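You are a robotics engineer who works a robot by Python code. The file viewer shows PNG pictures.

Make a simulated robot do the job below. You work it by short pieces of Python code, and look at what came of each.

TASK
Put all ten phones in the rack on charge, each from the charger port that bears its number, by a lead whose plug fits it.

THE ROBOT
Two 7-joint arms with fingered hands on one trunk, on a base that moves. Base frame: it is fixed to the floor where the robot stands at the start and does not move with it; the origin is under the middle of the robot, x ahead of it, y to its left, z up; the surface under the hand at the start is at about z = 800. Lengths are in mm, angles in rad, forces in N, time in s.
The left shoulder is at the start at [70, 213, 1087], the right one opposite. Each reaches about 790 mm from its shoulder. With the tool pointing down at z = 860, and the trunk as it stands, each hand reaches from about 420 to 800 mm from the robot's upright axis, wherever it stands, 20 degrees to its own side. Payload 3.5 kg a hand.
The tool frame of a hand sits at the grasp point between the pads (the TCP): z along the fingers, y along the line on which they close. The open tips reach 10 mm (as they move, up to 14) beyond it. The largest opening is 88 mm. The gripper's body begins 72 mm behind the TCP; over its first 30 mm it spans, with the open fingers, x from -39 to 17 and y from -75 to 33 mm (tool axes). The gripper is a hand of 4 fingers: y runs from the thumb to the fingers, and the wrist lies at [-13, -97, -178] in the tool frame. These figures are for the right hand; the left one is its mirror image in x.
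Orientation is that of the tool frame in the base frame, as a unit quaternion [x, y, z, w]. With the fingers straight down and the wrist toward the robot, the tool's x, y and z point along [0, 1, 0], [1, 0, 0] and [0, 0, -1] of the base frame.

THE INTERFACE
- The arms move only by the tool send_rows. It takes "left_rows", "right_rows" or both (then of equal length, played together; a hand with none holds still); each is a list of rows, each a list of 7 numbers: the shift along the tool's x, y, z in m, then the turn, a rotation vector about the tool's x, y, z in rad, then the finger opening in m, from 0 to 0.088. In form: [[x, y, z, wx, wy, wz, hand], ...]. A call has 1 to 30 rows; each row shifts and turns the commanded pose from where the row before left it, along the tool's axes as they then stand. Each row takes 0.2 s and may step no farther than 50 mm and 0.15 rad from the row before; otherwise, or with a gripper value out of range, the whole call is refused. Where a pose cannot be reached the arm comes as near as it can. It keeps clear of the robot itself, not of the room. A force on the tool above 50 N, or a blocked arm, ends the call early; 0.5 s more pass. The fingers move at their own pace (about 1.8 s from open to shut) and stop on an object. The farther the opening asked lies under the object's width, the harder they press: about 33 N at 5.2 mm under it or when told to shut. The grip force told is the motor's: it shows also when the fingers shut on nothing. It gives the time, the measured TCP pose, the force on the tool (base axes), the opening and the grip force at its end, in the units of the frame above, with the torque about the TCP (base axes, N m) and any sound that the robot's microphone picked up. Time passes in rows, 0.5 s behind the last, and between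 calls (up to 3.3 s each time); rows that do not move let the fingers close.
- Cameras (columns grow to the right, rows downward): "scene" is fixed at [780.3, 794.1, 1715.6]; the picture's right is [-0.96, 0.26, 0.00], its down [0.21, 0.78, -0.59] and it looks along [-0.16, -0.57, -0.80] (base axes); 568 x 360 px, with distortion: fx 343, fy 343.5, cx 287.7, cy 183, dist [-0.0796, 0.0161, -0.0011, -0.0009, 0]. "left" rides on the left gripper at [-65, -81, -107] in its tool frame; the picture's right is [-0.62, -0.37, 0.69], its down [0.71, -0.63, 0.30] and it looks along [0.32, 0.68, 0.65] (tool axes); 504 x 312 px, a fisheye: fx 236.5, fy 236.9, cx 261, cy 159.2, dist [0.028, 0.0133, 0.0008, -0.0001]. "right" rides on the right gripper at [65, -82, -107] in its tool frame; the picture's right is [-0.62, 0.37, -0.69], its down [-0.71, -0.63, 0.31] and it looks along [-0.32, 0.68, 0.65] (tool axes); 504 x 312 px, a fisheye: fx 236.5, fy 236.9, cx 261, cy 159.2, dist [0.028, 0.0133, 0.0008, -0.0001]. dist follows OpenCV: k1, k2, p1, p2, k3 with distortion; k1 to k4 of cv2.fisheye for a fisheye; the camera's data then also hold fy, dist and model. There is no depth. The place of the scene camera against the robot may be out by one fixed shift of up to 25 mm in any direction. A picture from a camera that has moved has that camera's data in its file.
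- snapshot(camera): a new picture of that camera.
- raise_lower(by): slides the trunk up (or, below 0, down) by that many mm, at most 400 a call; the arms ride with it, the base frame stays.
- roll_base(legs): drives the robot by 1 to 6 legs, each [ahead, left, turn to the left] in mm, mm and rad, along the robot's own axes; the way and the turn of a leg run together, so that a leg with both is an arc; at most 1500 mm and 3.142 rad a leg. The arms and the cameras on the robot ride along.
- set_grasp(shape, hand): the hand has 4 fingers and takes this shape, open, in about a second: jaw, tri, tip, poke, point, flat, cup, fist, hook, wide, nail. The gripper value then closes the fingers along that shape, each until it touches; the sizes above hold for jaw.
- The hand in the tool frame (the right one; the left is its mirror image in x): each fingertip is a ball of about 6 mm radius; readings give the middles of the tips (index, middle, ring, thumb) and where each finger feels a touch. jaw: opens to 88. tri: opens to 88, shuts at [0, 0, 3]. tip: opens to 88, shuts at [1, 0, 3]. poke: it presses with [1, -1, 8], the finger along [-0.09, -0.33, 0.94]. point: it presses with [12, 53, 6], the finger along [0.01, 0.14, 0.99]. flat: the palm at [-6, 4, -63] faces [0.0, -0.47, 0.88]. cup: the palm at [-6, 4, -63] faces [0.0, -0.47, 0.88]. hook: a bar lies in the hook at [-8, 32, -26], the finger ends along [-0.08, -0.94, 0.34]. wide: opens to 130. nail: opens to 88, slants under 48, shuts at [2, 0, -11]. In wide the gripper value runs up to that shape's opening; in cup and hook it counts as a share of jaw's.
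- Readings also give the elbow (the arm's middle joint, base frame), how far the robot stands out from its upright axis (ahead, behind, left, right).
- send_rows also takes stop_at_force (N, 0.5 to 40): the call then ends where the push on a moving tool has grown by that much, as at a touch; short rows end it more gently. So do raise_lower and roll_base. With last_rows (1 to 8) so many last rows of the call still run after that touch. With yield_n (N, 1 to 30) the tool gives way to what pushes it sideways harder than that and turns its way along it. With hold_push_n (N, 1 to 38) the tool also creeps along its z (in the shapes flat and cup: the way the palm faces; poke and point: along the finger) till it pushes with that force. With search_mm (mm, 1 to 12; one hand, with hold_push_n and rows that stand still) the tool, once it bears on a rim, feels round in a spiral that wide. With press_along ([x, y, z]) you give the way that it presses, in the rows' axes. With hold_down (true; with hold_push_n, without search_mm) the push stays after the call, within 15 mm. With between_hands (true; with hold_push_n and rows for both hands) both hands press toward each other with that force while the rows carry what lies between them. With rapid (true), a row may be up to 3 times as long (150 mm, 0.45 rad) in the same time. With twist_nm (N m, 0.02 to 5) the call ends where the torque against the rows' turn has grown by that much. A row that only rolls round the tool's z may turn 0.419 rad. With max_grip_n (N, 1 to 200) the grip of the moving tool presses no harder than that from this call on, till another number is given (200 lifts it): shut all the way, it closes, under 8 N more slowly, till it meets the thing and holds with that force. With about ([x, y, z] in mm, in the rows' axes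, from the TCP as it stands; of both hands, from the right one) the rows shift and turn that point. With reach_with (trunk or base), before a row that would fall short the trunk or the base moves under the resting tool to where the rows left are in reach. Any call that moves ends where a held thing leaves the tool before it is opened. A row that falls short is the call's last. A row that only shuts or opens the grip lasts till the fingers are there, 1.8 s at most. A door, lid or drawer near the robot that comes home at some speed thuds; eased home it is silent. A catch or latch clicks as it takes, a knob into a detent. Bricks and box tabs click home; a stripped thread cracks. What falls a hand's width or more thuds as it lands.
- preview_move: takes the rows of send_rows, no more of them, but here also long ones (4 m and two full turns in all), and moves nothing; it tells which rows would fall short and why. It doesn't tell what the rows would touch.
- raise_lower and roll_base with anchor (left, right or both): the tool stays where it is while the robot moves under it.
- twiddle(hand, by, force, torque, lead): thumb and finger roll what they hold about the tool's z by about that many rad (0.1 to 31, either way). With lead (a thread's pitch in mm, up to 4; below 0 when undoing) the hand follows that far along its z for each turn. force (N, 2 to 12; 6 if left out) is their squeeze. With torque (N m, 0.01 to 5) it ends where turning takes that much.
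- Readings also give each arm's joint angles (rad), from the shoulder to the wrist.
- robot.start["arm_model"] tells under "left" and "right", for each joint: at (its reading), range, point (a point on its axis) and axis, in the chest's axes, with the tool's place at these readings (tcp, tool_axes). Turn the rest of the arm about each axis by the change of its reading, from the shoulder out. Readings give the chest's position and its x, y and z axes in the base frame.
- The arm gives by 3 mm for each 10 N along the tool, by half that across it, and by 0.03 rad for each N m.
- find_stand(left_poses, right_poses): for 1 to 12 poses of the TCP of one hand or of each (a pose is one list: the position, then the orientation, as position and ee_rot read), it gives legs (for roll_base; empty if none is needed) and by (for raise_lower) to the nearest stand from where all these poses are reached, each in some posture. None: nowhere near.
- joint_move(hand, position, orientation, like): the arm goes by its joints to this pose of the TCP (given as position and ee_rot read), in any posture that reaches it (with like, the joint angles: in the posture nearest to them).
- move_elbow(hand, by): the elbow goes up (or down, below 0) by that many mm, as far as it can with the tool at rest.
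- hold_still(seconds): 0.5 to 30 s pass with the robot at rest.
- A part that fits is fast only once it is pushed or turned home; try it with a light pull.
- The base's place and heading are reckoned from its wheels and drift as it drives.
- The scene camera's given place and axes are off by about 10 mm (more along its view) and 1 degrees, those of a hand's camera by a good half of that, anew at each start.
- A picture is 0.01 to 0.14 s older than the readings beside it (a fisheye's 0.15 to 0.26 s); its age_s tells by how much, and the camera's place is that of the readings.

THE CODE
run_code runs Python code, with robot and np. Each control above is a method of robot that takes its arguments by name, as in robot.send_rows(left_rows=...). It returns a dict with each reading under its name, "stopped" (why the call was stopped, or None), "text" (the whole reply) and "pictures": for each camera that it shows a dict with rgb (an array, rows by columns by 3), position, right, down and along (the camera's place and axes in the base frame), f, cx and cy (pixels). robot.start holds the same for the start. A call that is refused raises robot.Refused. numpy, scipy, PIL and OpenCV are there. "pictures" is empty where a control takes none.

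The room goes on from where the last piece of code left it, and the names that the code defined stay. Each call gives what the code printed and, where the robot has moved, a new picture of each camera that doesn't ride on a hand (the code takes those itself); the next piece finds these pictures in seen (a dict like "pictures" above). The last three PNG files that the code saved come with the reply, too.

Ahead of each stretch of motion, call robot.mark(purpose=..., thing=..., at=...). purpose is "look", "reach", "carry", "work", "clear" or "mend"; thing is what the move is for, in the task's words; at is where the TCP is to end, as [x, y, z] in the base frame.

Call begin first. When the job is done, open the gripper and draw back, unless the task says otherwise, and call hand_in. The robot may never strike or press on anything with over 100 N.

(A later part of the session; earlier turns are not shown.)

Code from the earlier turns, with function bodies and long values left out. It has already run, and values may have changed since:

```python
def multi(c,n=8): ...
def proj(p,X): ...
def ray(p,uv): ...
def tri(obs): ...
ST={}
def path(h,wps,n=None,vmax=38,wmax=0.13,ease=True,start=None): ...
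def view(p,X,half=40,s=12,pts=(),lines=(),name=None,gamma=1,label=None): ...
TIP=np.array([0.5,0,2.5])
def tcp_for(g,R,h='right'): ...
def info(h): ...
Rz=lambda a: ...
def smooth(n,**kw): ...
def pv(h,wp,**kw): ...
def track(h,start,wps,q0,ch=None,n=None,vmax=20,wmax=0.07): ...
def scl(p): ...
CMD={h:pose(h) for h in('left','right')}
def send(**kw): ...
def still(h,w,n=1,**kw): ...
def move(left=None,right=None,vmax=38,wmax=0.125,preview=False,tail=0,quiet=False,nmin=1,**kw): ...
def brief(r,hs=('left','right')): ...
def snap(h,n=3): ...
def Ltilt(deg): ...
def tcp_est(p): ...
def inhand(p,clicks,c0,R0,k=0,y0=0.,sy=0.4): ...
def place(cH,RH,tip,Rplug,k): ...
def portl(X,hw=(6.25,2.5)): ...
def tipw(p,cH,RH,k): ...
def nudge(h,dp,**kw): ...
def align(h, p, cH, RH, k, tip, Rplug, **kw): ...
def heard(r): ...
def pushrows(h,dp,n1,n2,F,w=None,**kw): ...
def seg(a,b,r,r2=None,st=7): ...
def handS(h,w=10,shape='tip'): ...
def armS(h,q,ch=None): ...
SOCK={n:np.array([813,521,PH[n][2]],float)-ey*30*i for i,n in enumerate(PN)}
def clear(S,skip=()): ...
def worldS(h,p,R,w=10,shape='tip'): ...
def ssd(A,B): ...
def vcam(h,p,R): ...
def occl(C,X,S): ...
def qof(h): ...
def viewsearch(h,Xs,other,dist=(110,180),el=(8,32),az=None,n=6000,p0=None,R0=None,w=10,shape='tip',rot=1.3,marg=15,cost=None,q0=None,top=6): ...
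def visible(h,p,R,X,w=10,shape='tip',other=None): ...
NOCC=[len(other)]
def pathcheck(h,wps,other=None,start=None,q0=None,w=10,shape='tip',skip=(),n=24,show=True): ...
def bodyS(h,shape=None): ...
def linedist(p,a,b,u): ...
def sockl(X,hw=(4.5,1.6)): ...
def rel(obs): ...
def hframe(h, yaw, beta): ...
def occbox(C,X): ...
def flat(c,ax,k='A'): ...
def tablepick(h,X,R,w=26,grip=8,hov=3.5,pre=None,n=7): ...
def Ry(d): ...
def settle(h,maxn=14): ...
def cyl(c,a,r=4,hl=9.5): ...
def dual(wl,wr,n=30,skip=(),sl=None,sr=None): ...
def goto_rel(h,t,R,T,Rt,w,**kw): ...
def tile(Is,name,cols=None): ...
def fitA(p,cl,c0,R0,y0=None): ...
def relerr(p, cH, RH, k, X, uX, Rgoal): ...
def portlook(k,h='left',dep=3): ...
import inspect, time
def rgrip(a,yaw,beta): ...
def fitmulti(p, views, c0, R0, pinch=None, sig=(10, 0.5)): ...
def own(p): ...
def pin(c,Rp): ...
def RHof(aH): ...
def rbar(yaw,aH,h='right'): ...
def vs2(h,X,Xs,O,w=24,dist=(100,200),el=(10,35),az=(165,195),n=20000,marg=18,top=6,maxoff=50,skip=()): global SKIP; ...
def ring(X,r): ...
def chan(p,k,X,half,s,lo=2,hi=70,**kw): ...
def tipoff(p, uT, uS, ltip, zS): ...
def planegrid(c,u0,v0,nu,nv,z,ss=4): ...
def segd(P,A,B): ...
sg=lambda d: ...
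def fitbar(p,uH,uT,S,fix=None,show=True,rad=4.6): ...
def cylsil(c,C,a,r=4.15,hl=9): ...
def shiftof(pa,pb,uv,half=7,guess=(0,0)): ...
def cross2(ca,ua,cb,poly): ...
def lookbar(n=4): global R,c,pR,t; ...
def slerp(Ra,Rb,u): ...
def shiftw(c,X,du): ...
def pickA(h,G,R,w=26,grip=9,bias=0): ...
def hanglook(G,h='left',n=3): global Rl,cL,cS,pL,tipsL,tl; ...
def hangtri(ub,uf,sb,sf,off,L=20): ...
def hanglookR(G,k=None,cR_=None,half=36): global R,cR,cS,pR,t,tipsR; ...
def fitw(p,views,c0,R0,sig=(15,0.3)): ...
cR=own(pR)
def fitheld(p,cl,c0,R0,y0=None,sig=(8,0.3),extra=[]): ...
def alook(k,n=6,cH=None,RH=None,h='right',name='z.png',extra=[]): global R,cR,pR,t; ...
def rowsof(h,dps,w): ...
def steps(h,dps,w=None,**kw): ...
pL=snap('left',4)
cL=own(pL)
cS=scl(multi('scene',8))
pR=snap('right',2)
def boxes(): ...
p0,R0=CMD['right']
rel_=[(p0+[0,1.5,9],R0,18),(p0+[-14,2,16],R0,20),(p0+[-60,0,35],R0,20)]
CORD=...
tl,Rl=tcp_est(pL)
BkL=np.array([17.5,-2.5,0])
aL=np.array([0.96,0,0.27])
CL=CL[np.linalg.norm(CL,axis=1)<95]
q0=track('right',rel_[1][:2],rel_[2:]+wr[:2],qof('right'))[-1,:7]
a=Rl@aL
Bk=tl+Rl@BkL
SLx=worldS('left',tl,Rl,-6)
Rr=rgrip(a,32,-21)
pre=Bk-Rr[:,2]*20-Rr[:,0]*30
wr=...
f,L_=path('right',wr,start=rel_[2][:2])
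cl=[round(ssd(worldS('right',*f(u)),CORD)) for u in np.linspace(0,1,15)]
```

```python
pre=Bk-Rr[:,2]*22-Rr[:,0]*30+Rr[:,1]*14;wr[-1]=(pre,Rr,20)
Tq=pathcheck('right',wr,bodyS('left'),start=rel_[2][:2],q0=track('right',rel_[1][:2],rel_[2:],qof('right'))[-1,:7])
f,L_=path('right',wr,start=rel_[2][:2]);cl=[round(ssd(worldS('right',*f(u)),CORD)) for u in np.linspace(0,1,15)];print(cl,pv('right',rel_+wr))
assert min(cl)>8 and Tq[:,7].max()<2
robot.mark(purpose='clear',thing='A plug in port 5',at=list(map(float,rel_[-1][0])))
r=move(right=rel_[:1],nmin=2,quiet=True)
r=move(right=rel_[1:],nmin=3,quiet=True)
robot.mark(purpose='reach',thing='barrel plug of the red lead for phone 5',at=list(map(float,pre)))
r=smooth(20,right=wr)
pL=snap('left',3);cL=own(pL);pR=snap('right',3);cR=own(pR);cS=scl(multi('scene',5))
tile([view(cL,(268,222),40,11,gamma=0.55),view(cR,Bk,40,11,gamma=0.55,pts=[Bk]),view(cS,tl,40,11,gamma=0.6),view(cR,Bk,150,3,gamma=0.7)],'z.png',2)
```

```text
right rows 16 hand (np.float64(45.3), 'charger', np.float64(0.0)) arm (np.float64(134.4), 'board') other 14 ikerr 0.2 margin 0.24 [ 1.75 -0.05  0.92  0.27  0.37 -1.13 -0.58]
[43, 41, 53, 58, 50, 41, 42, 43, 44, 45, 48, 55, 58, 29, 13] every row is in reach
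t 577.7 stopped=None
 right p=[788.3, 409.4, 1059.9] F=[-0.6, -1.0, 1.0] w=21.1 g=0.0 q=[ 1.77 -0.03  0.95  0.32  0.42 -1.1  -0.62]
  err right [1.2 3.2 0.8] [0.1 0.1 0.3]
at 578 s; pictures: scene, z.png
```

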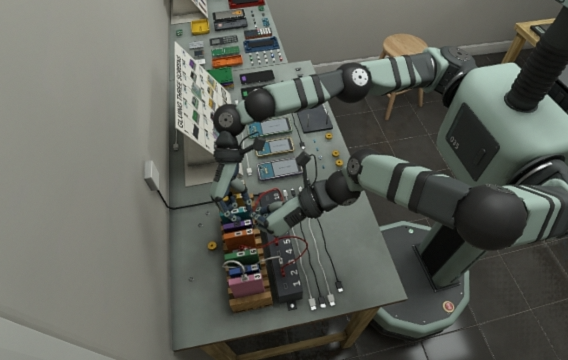

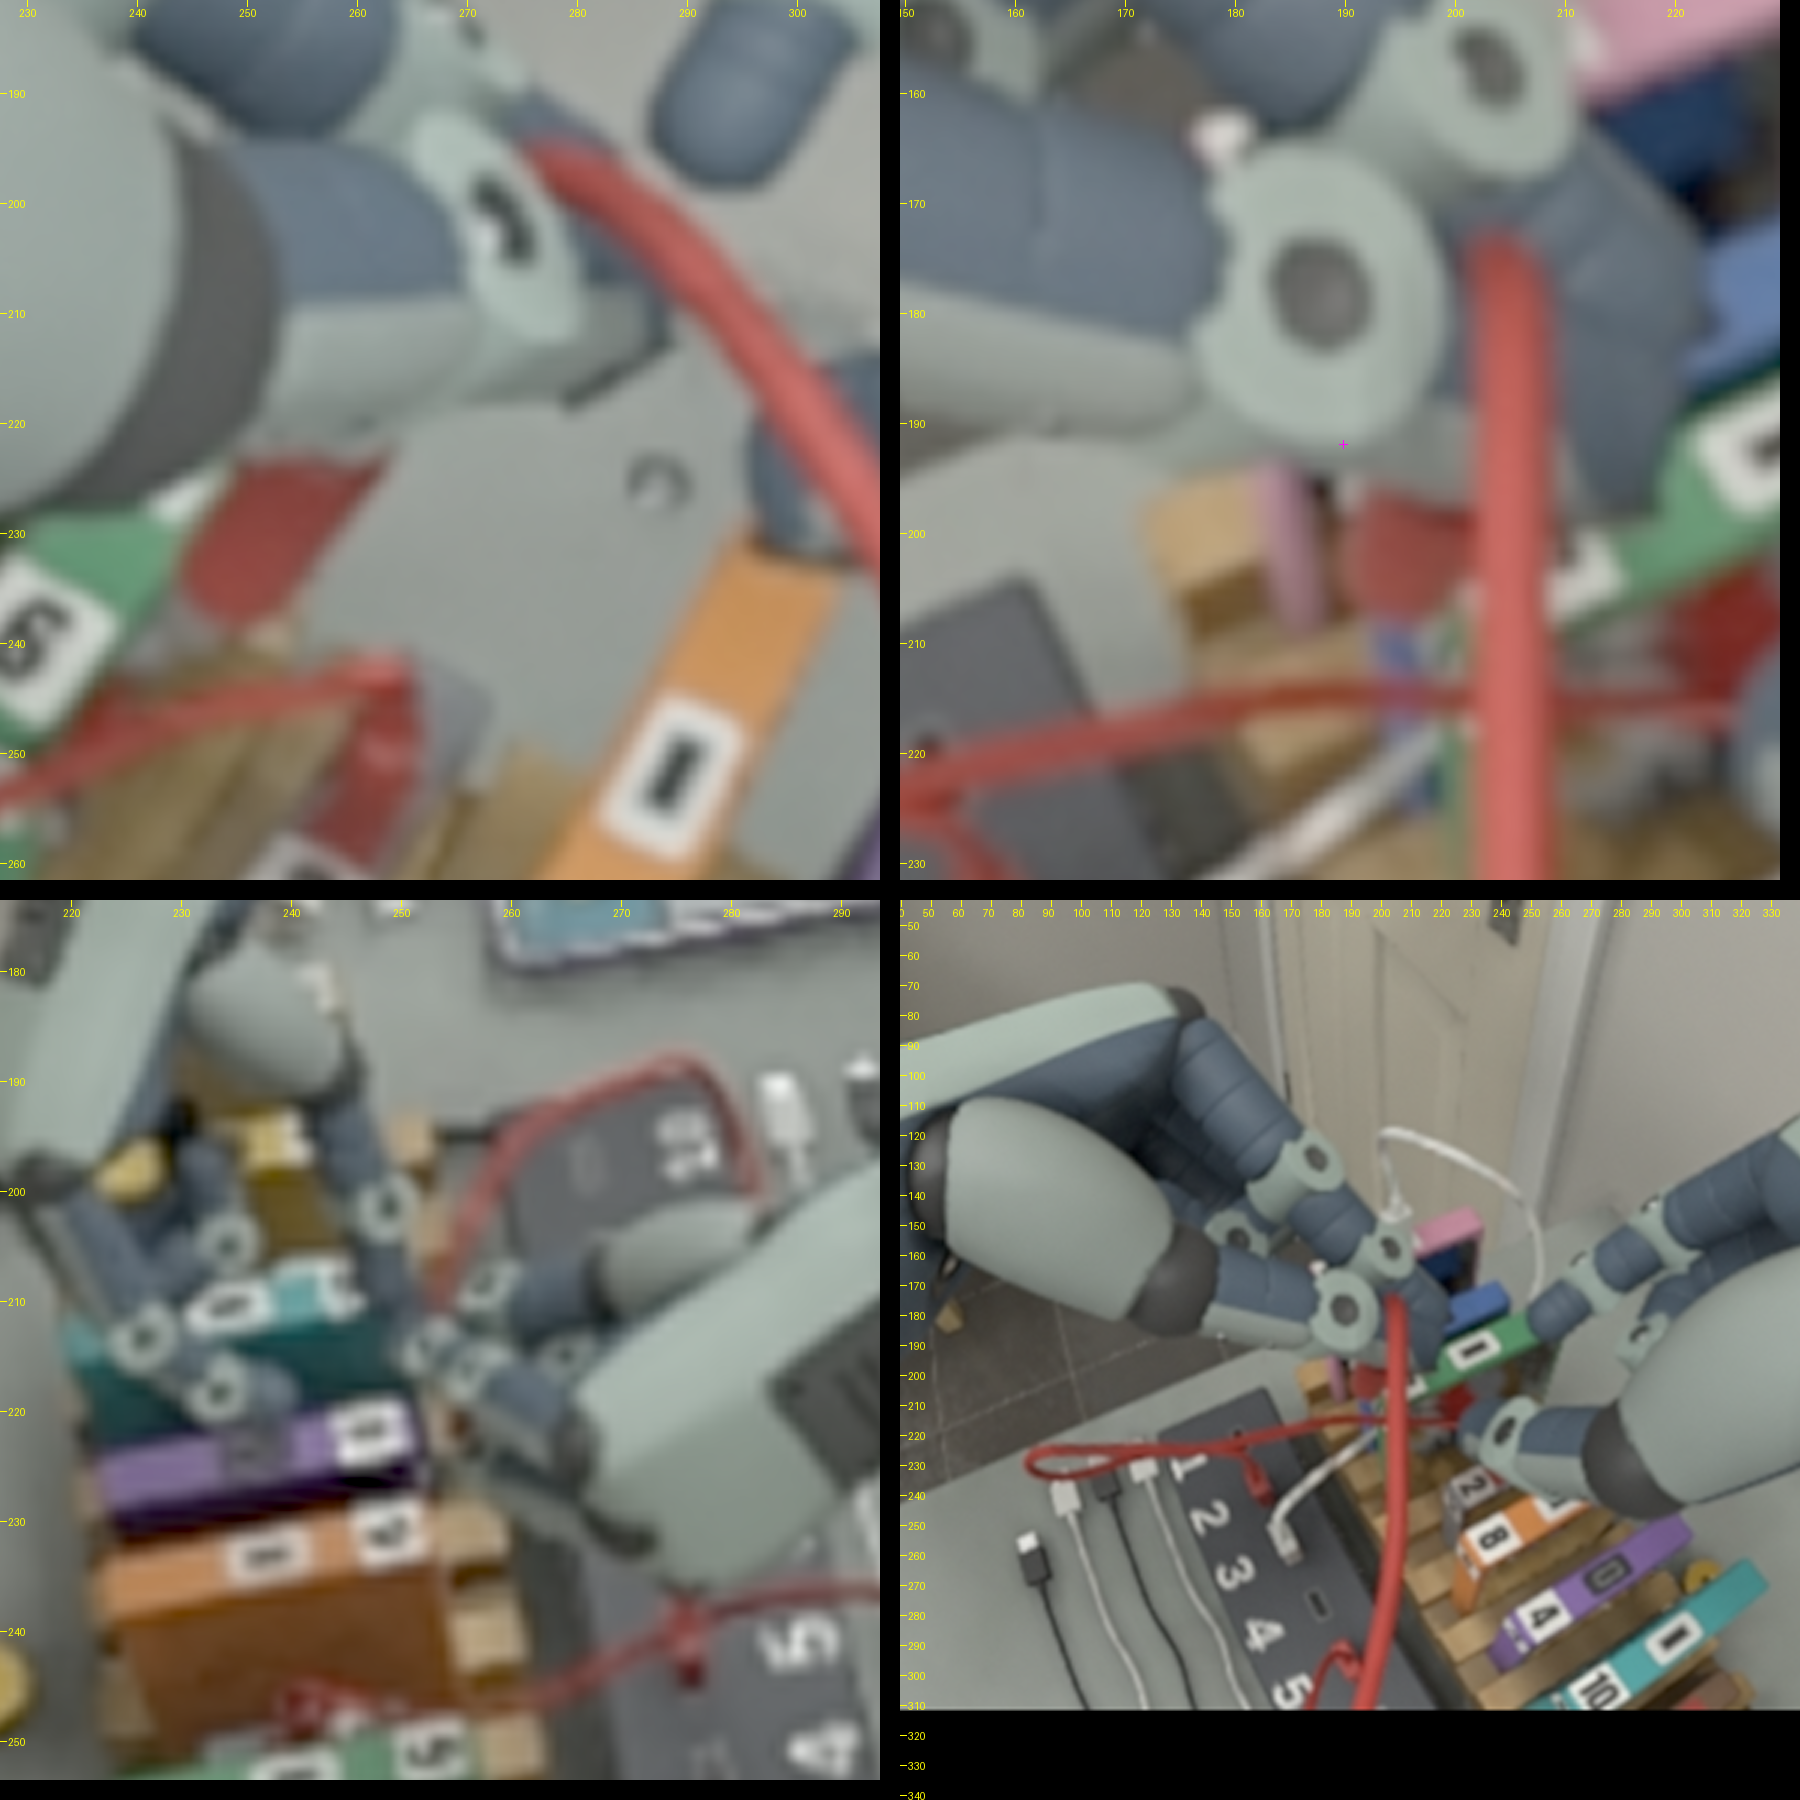

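```python
t,R=tcp_est(pR);tl,Rl=tcp_est(pL)
tpL=np.array([tl+Rl@np.array(x) for x in ST['left_fingertips']])[[0,3]];tpR=np.array([t+R@np.array(x) for x in ST['right_fingertips']])[[0,3]]
print('L tips in R',proj(cR,tpL).round(1),'R tips in L',proj(cL,tpR).round(1))
Xf,e=tri([(cL,(249.3,233.8)),(cR,(195.5,202.5))]);print(Xf,e,Rl.T@(Xf-tl))
Xh,e=tri([(cL,(276,196.5)),(cR,(204,174.5))]);print(Xh,e,Rl.T@(Xh-tl))
r_=ray(cL,(258.3,219.8));ds=np.linspace(140,190,200);P_=cL['position']+ds[:,None]*r_;dd=np.linalg.norm(P_-Xf,axis=1);i=np.argmax(dd<20);Xb=P_[i];a=(Xf-Xb)/np.linalg.norm(Xf-Xb)
print(Xb,Rl.T@(Xb-tl),a,Rl.T@a,np.linalg.norm(Xb-Xh))
tile([view(cL,(262,222),30,15,gamma=0.55,lines=cylsil(cL,(Xb+Xf)/2,a,4,10)),view(cR,(198,192),30,15,gamma=0.55,lines=cylsil(cR,(Xb+Xf)/2,a,4,10),pts=tpL)],'z.png',2)
```

```text
L tips in R [[213.1 177. ]
 [208.4 186.7]] R tips in L [[293.2 192.3]
 [303.5 224.2]]
[ 760.884  435.574 1035.599] [array([0.1, 0.3]), array([ 0. , -0.3])] [37.599  2.446 11.852]
[ 763.662  425.007 1082.961] [array([0.2, 0.5]), array([ 0. , -0.6])] [-7.442 -3.306 -5.493]
[ 762.421  432.066 1055.222] [19.099  0.966  4.413] [-0.077  0.175 -0.981] [0.925 0.074 0.372] 28.649348447577704
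at 578 s; pictures: z.png
```

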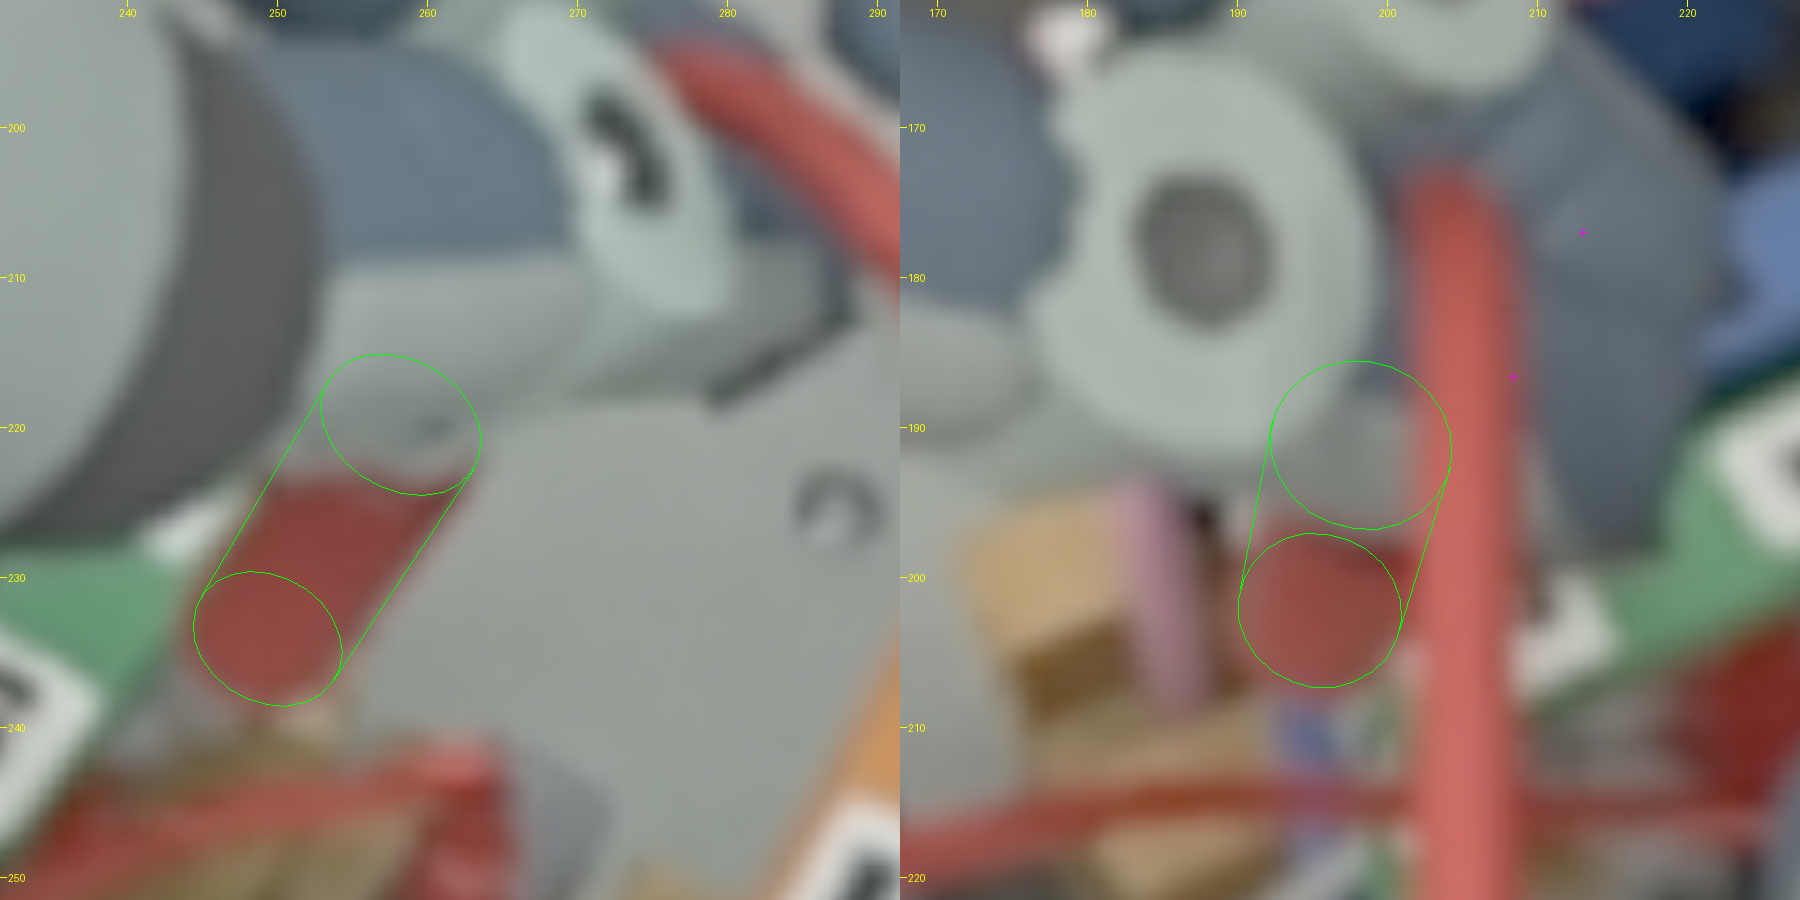

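```python
SLx=worldS('left',tl,Rl,-6);Sb=SOCK['brown']
for be in (-15,-22,-28,-35,-45):
    s=''
    for yw in (20,30,40,50):
        Rr=rgrip(a,yw,be);T=tcp_for(Xb+a*3,Rr);SR=worldS('right',T,Rr,16);s+=' %d: %.1f/%.1f'%(yw,ssd(SR,SLx),ssd(SR,CORD[3:]))
    s+=' | brown'
    for yw in (-15,0,15,30):
        Rb=hframe('right',yw,be);s+=' %d: %.1f'%(yw,clear(worldS('right',tcp_for(Sb+[0,0,17+4],Rb),Rb,5),('brown',))[0])
    print(be,s)
```

```text
-15  20: -17.3/6.2 30: -21.0/1.6 40: -10.3/-3.0 50: 1.2/-6.6 | brown -15: 16.1 0: 17.4 15: 12.6 30: 7.0
-22  20: -17.3/3.2 30: -8.8/-1.4 40: 4.8/-5.6 50: 3.1/-6.4 | brown -15: 13.4 0: 15.5 15: 13.6 30: 9.4
-28  20: -8.9/1.3 30: 4.1/-3.2 40: 6.3/-6.2 50: 5.0/-4.1 | brown -15: 9.2 0: 11.5 15: 12.8 30: 10.4
-35  20: 4.8/-2.0 30: 7.6/-6.0 40: 7.3/-7.6 50: 6.6/-2.1 | brown -15: 4.5 0: 6.8 15: 8.0 30: 9.2
-45  20: 7.9/-6.2 30: 8.3/-8.3 40: 8.9/-3.4 50: 8.1/2.3 | brown -15: -4.0 0: -1.2 15: 1.7 30: 2.6
at 578 s; pictures: none, as the robot has not moved
```

```python
Rr=rgrip(a,33,-31);g=Xb+a*3.5;T=tcp_for(g,Rr);SR=worldS('right',T,Rr,16)
far=np.linalg.norm(SR[:,:3]-T,axis=1)>50;print('far',ssd(SR[far],bodyS('left')),'near',ssd(SR[~far],SLx))
d=CMD['right'][0]-t;D=CMD['right'][1]@R.T
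wr=[(T+d-Rr[:,0]*14-Rr[:,2]*8+Rr[:,1]*3,D@Rr,19),(T+d,D@Rr,18)]
f,L_=path('right',wr,start=CMD['right']);print([(round(ssd(worldS('right',*f(u)),CORD[3:])),round(ssd(worldS('right',*f(u)),SLx))) for u in np.linspace(0,1,8)])
assert ssd(SR[far],bodyS('left'))>10
r=move(right=wr,nmin=7,tail=1)
pL=snap('left',3);cL=own(pL);pR=snap('right',3);cR=own(pR);t,R=tcp_est(pR);tpR=np.array([t+R@np.array(x) for x in ST['right_fingertips']])[[0,3]];m=t+R@TIP
tile([view(cL,(262,222),30,15,gamma=0.55,pts=list(tpR)+[m]),view(cR,m,30,15,gamma=0.55,pts=[m],lines=cylsil(cR,(Xb+Xf)/2,a,4,10))],'z.png',2);print(m-g)
```

```text
far 14.161536548136006 near 7.599303794528527
[(13, 16), (10, 15), (8, 15), (6, 15), (3, 16), (0, 15), (-5, 10), (-6, 6)]
t 580.1 stopped=None
 right p=[760.6, 430.3, 1053.0] F=[1.0, 0.6, -0.2] w=19.0 g=0.1 q=[ 1.74  0.24  1.39  0.84  0.63 -0.66 -0.83]
  err right [-1.4  2.8  0.4] [0.1 0.1 0.4]
[-2.151 -0.241 -0.022]
at 580 s; pictures: scene, z.png
```

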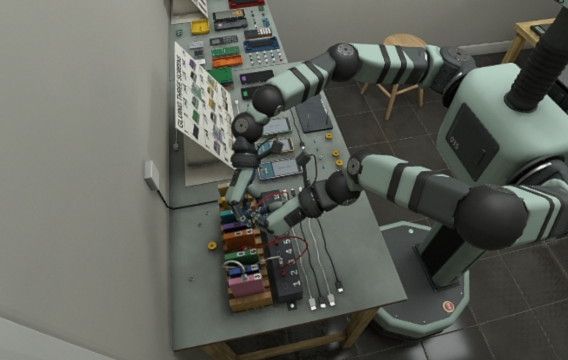

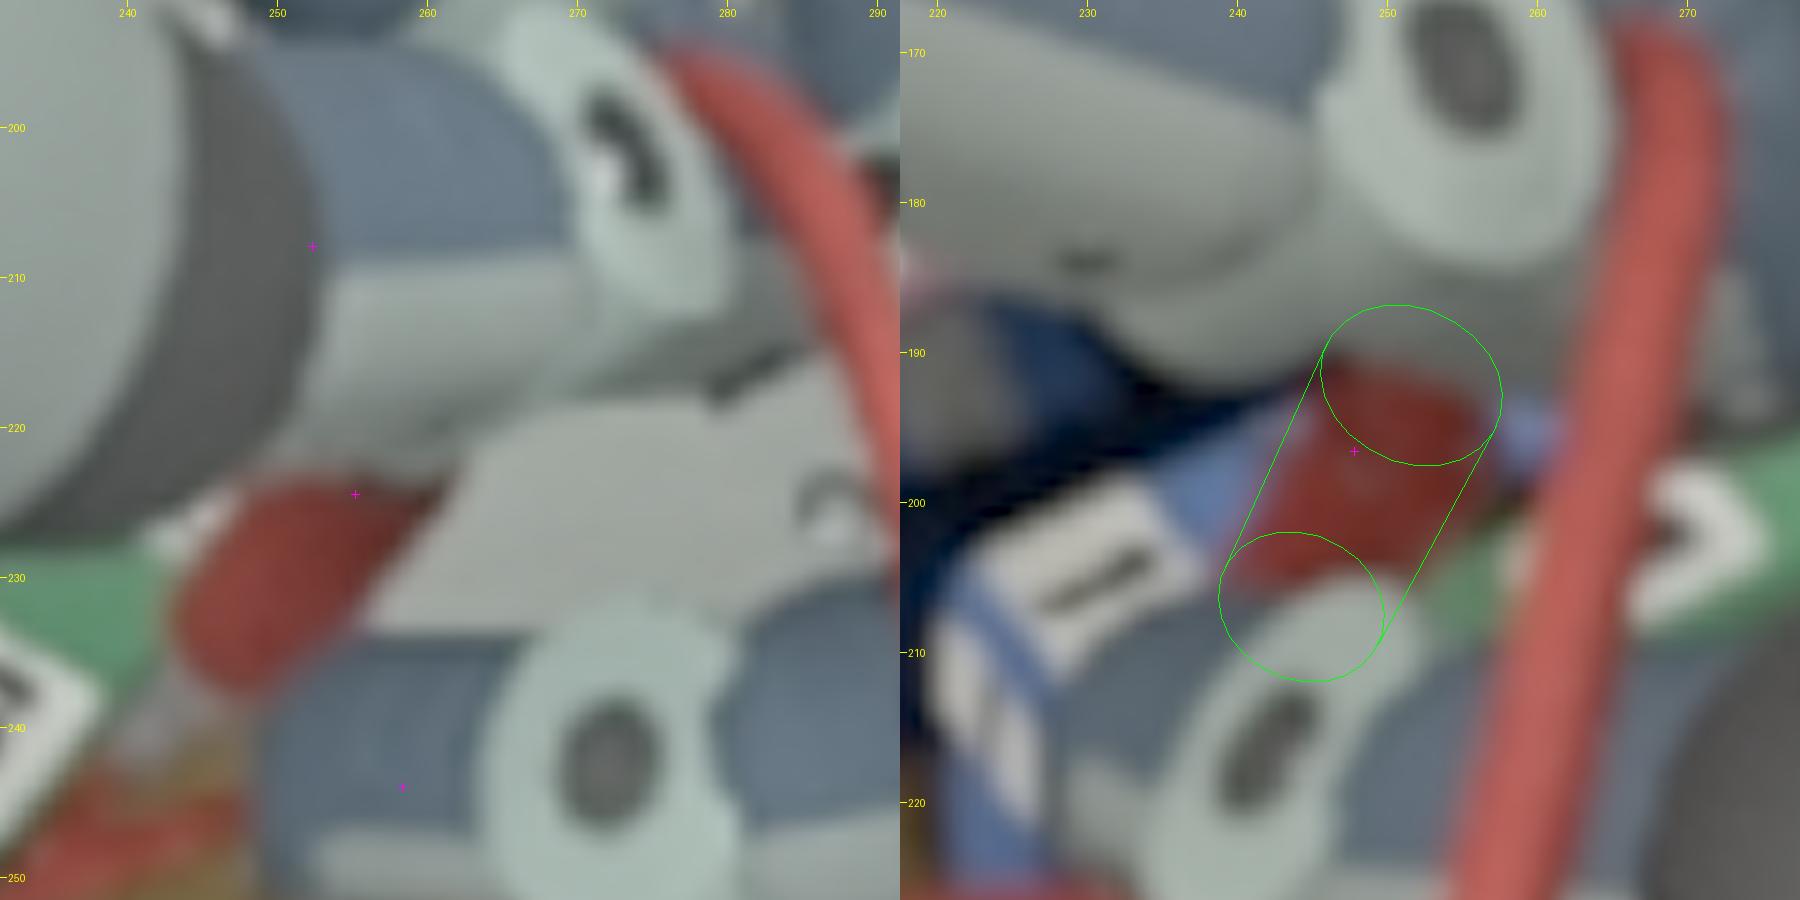

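```python
Xg,e=tri([(cL,(255.6,222.8)),(cR,(250.6,195.8))]);print(Xg-m,R.T@(Xg-m),e)
dp=Xg-m;dp=dp-R[:,1]*(R[:,1]@dp)*0.5
r=nudge('right',dp,nmin=2,tail=1,quiet=True)
r=still('right',0,1,max_grip_n=7);brief(r);info('right')
pL=snap('left',2);cL=own(pL);pR=snap('right',2);cR=own(pR)
tile([view(cL,(262,222),30,15,gamma=0.55),view(cR,m,30,15,gamma=0.55)],'z.png',2)
```

```text
[ 3.206  0.943 -2.412] [-2.271  3.185  1.299] [array([ 0., -0.]), array([-0.,  0.])]
t 582.3 stopped=None
 left p=[767.2, 426.4, 1073.3] F=[-0.47, 0.07, -0.2] w=0.0 g=7.9 q=[2.12 0.21 1.   1.7  0.92 0.66 1.06]
 right p=[762.4, 429.2, 1051.3] F=[0.25, 0.18, 0.11] w=4.0 g=7.0 q=[ 1.74  0.23  1.38  0.82  0.62 -0.67 -0.84]
   touch [[2.4, 3.4, 3.9], None, None, [1.7, -4.1, 3.1]]
  tips [[1.0, 6.0, 3.3], [0.0, -9.0, 1.9]] mid [ 760.1  430.3 1049.7] touch [[2.4, 3.4, 3.9], None, None, [1.7, -4.1, 3.1]]
at 582 s; pictures: scene, z.png
```

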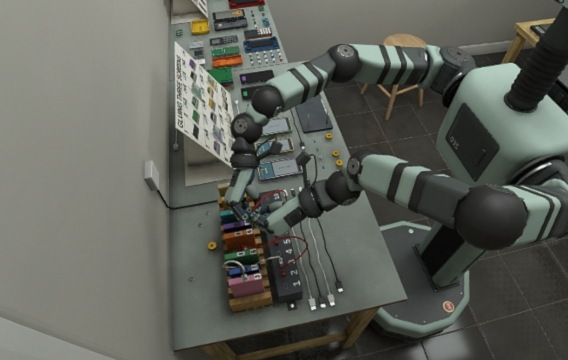

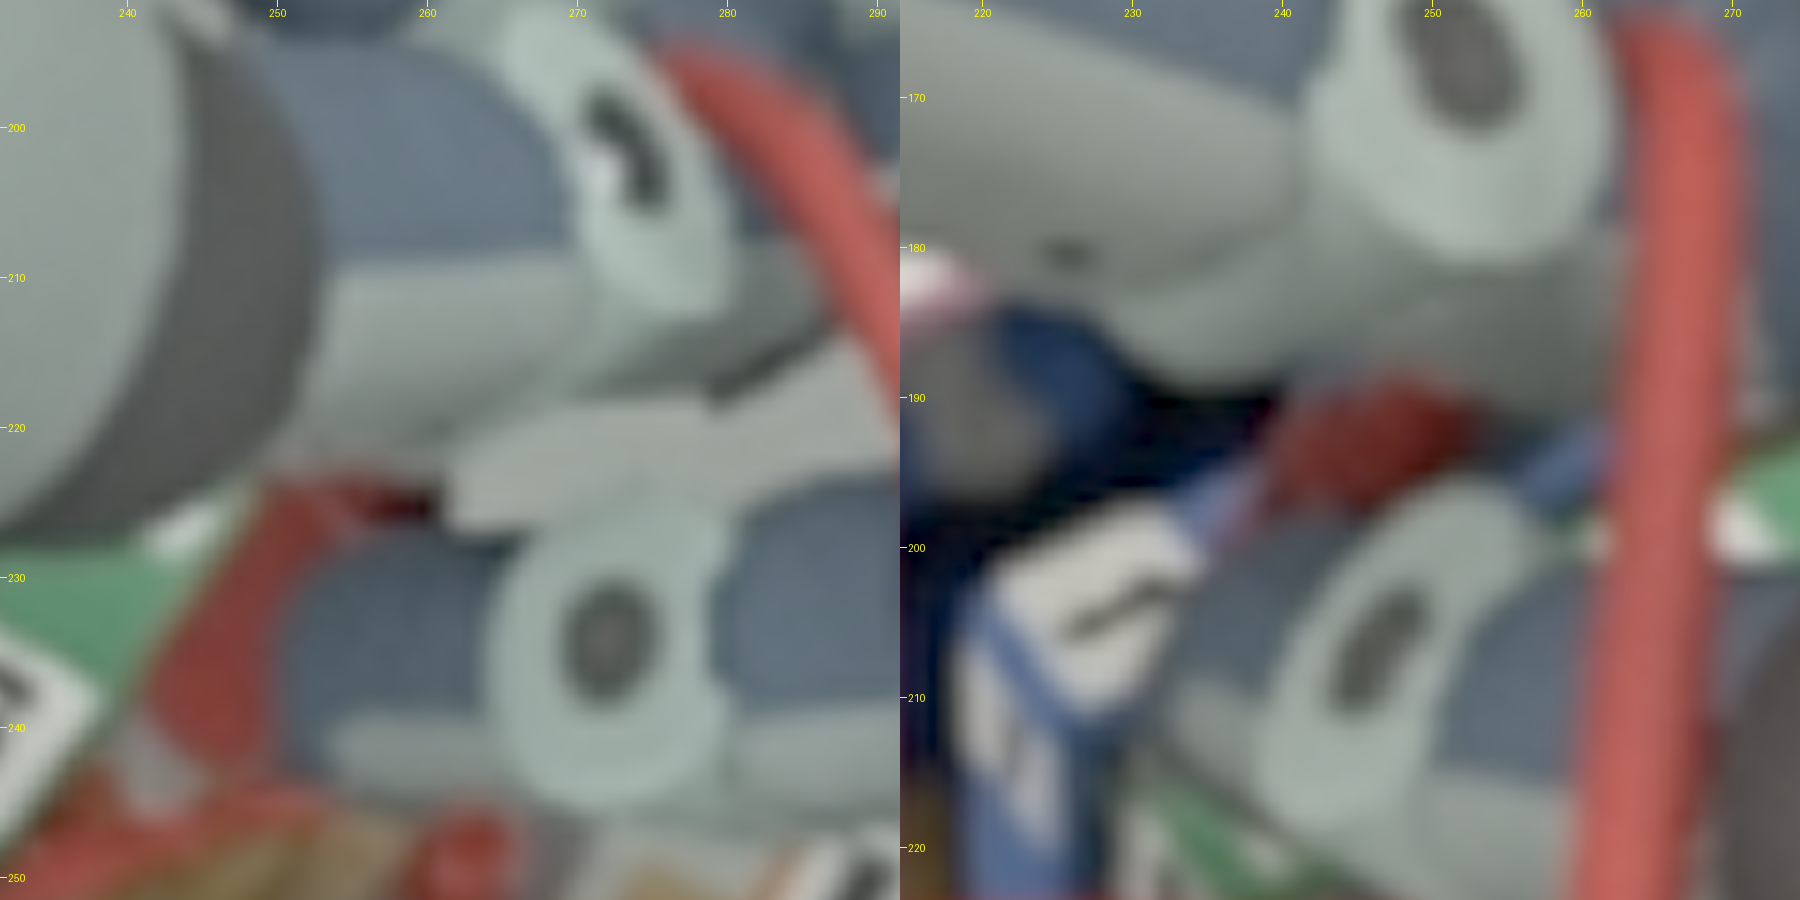

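```python
R=CMD['right'][1];d=R@np.array([1.5,-0.5,0.8])
r=send(right_rows=rowsof('right',[[0,0,0],d,[0,0,0]],11))
r=still('right',0,1,max_grip_n=7);brief(r,['right']);info('right')
pL=snap('left',2);cL=own(pL);pR=snap('right',2);cR=own(pR)
tile([view(cL,(262,222),30,15,gamma=0.55),view(cR,(248,197),30,15,gamma=0.55,pts=[(247.8,196.6)])],'z.png',2)
```

```text
t 585.1 stopped=None
 right p=[761.3, 431.8, 1051.6] F=[0.3, 0.12, 0.23] w=0.2 g=6.6 q=[ 1.74  0.24  1.39  0.83  0.62 -0.66 -0.83]
   touch [[0.4, 4.4, 3.8], None, None, [-1.2, -4.4, 2.7]]
  tips [[1.8, 6.7, 3.8], [-0.3, -7.9, 2.9]] mid [ 759.4  433.9 1049.6] touch [[0.4, 4.4, 3.8], None, None, [-1.2, -4.4, 2.7]]
at 585 s; pictures: scene, z.png
```

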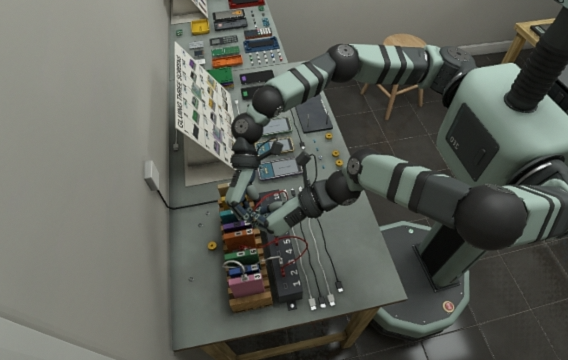

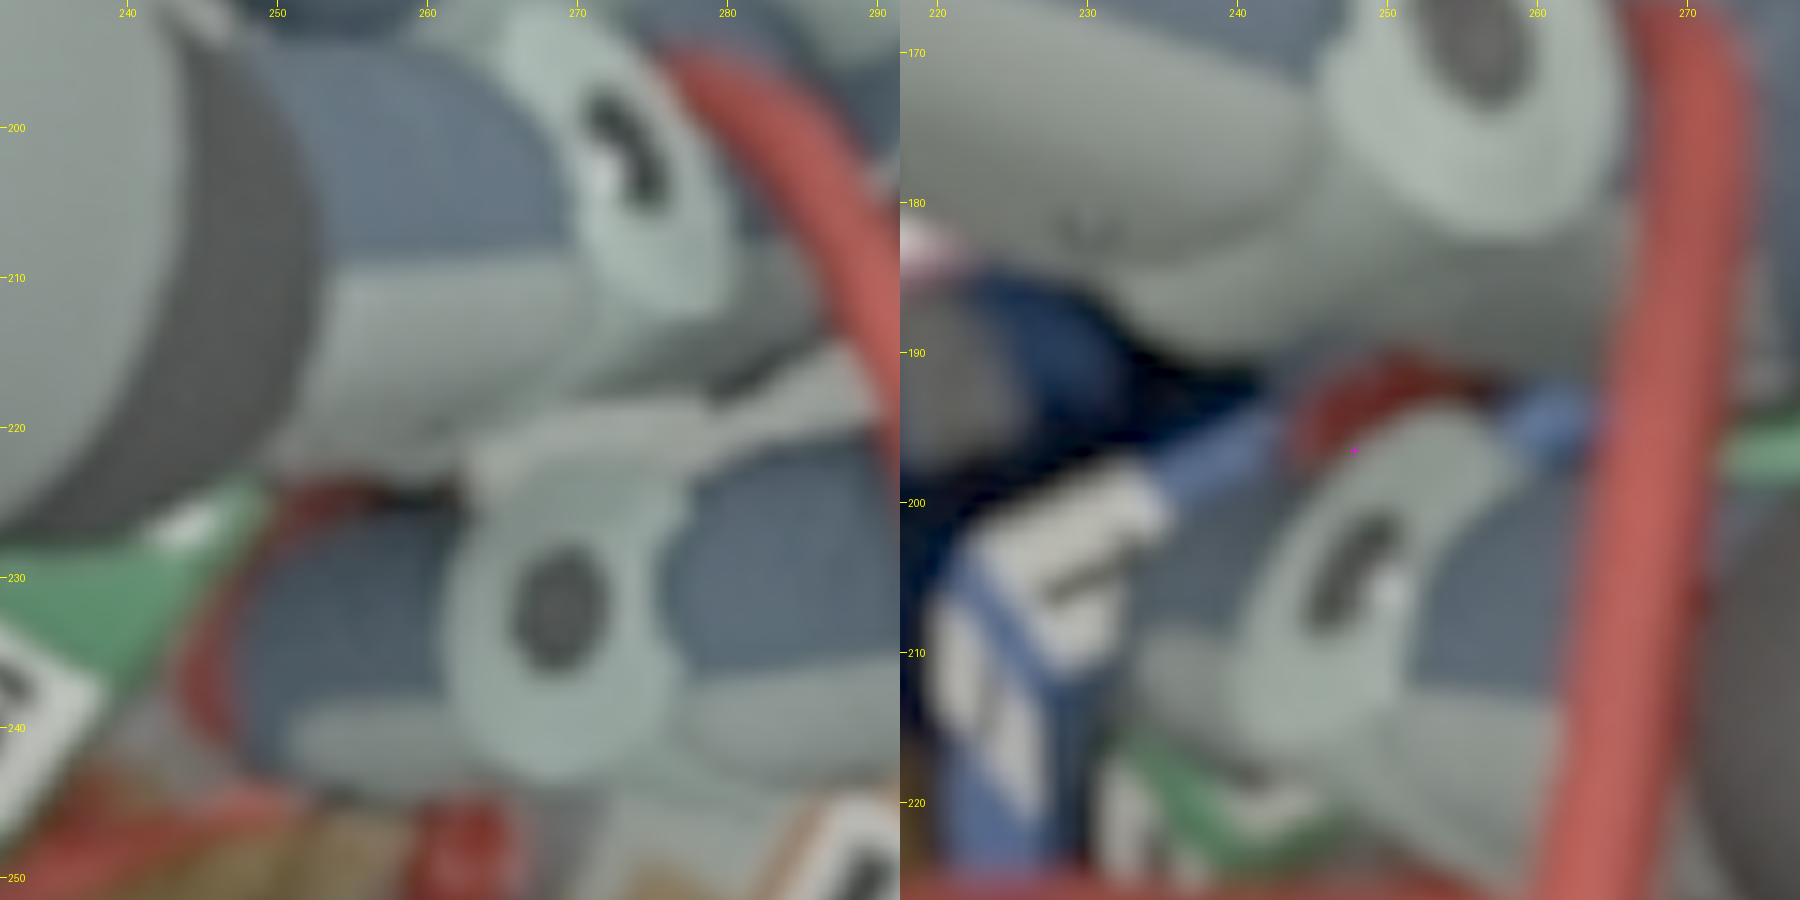

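```python
t,R=tcp_est(pR);aH=R.T@a;cH=np.array([-0.3,-0.4,3.2])+aH*6.5;RH=RHof(aH);S=SOCK['brown']
Rg=rbar(0,aH);Rg=Rz(np.radians(10)-np.arctan2(Rg[1,1],Rg[0,1]))@Rg
TH=S+[0,0,7]-Rg@(cH+aH*18);print(aH,TH,clear(worldS('right',TH-[0,0,11],Rg,5),('brown',)))
wr=[(np.array([790,360,1050.]),slerp(R,Rg,.5),0),(TH+[0,0,45],Rg,0),(TH,Rg,0)]
Tq=pathcheck('right',wr,w=5)
O=worldS('right',TH,Rg,4);NOCC[0]=len(O)
C2=np.vstack([seg(a_,b_,2) for a_,b_ in zip([(811,431,962),(770,460,990),(700,465,1000),(665,475,960),(715,490,915)],[(770,460,990),(700,465,1000),(665,475,960),(715,490,915),(723,493,885)])])
O=np.vstack([O,armS('right',Tq[-1,:7]),C2])
t0=time.time();res=vs2('left',S,[S+[0,0,2],S+[0,0,10]],O,n=25000,skip=('brown',),dist=(100,210),el=(8,40),az=(160,205),marg=12);print(time.time()-t0)
res2=vs2('left',S,[S+[0,0,2],S+[0,0,10]],O,n=12000,skip=('brown',),dist=(120,220),el=(35,70),az=(100,170),marg=12)
```

```text
[-0.514  0.002  0.858] [807.453 309.164 959.698] (np.float64(11.3), 'tan')
right rows 5 hand (np.float64(15.7), 'teal', np.float64(0.96)) arm (np.float64(72.4), 'tan') other 999 ikerr 0.0 margin 0.63 [ 1.65  0.43  1.31  0.96  0.6  -0.3  -0.81]
0 cost 6.25 [740. 351. 912.] rot [ 0. -1. -1.] d 200 el 30 az 173 clr 14 purple 55 66 [ 1.73 -0.1   0.89  1.46  0.87  0.92  1.18] [351. 159.]
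1 cost 6.33 [736. 379. 912.] rot [1. 3. 3.] d 201 el 32 az 166 clr 16 A5 29 54 [ 1.76 -0.06  0.92  1.5   0.99  0.85  1.26] [388. 170.]
2 cost 6.34 [732. 340. 893.] rot [ 0. 19.  5.] d 172 el 39 az 180 clr 14 A5 36 83 [ 1.74 -0.17  1.    1.26  1.03  0.48  1.18] [366. 118.]
3 cost 6.37 [748. 403. 902.] rot [-3.  7. 22.] d 176 el 37 az 161 clr 13 A5 22 57 [ 1.67 -0.18  0.98  1.23  1.28  0.69  1.55] [435. 228.]
4 cost 6.38 [740. 401. 914.] rot [ 3.  9. 12.] d 190 el 37 az 163 clr 18 orange 13 53 [ 1.77 -0.11  0.96  1.4   1.19  0.68  1.37] [427. 194.]
5 cost 6.42 [736. 363. 913.] rot [12.  6. 12.] d 185 el 34 az 185 clr 21 purple 52 96 [ 1.72 -0.32  0.93  1.18  1.3   0.64  1.32] [384. 159.]
12.551944494247437
0 cost 6.97 [725. 375. 945.] rot [ 2. 13.  8.] d 218 el 45 az 170 clr 31 orange 24 83 [ 1.87 -0.09  1.03  1.47  1.18  0.55  1.33] [384. 180.]
1 cost 7.02 [724. 350. 903.] rot [-17.  38.   3.] d 171 el 51 az 147 clr 14 A5 40 39 [1.75 0.07 1.12 1.3  0.87 0.11 1.12] [392. 131.]
2 cost 7.07 [715. 373. 924.] rot [ 2. 29.  1.] d 197 el 49 az 164 clr 23 A5 26 64 [ 1.87 -0.01  1.05  1.41  1.04  0.24  1.07] [396. 130.]
3 cost 7.09 [723. 376. 912.] rot [  5.  14. -14.] d 208 el 36 az 161 clr 20 A5 22 35 [1.87 0.12 0.87 1.61 0.62 0.57 0.78] [368. 121.]
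4 cost 7.19 [733. 377. 920.] rot [-7. 50. -8.] d 172 el 60 az 127 clr 12 orange 13 20 [ 1.81  0.01  1.02  1.01  0.91 -0.35  0.73] [400. 132.]
5 cost 7.20 [733. 275. 909.] rot [-39.  35.  -9.] d 153 el 49 az 152 clr 19 teal 38 47 [1.59 0.12 1.14 1.27 0.39 0.14 1.05] [302.  76.]
at 585 s; pictures: none, as the robot has not moved
```

```python
R0=CMD['left'][1]
robot.mark(purpose='clear',thing='red lead for phone 5',at=list(map(float,CMD['left'][0]-R0[:,2]*30)))
r=send(left_rows=rowsof('left',[[0,0,0]]*2,11)+rowsof('left',[-R0[:,2]*5,-R0[:,2]*10,-R0[:,2]*10,-R0[:,2]*5],14));brief(r);info('right')
pL=snap('left',3);cL=own(pL);pR=snap('right',2);cR=own(pR);cS=scl(multi('scene',4));t,R=tcp_est(pR)
ln=lambda c:cylsil(c,t+R@cH,R@aH,4,10)
tile([view(cL,t,36,12,gamma=0.55,lines=ln(cL)),view(cR,(248,197),36,12,gamma=0.55,pts=[(247.8,196.6)]),view(cS,t,40,11,gamma=0.6)],'z.png',2)
```

```text
t 588.2 stopped=None
 left p=[746.7, 444.0, 1088.8] F=[-0.4, 0.5, 0.4] w=14.7 g=0.1 q=[2.18 0.28 1.01 1.82 0.97 0.66 1.11]
 right p=[761.1, 431.9, 1051.4] F=[0.2, 0.7, -0.5] w=0.2 g=5.2 q=[ 1.74  0.24  1.39  0.83  0.62 -0.66 -0.83]
  tips [[1.1, 2.6, 3.4], [-0.2, -4.9, 3.3]] mid [ 758.8  433.6 1049.2] touch None
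at 589 s; pictures: scene, z.png
```

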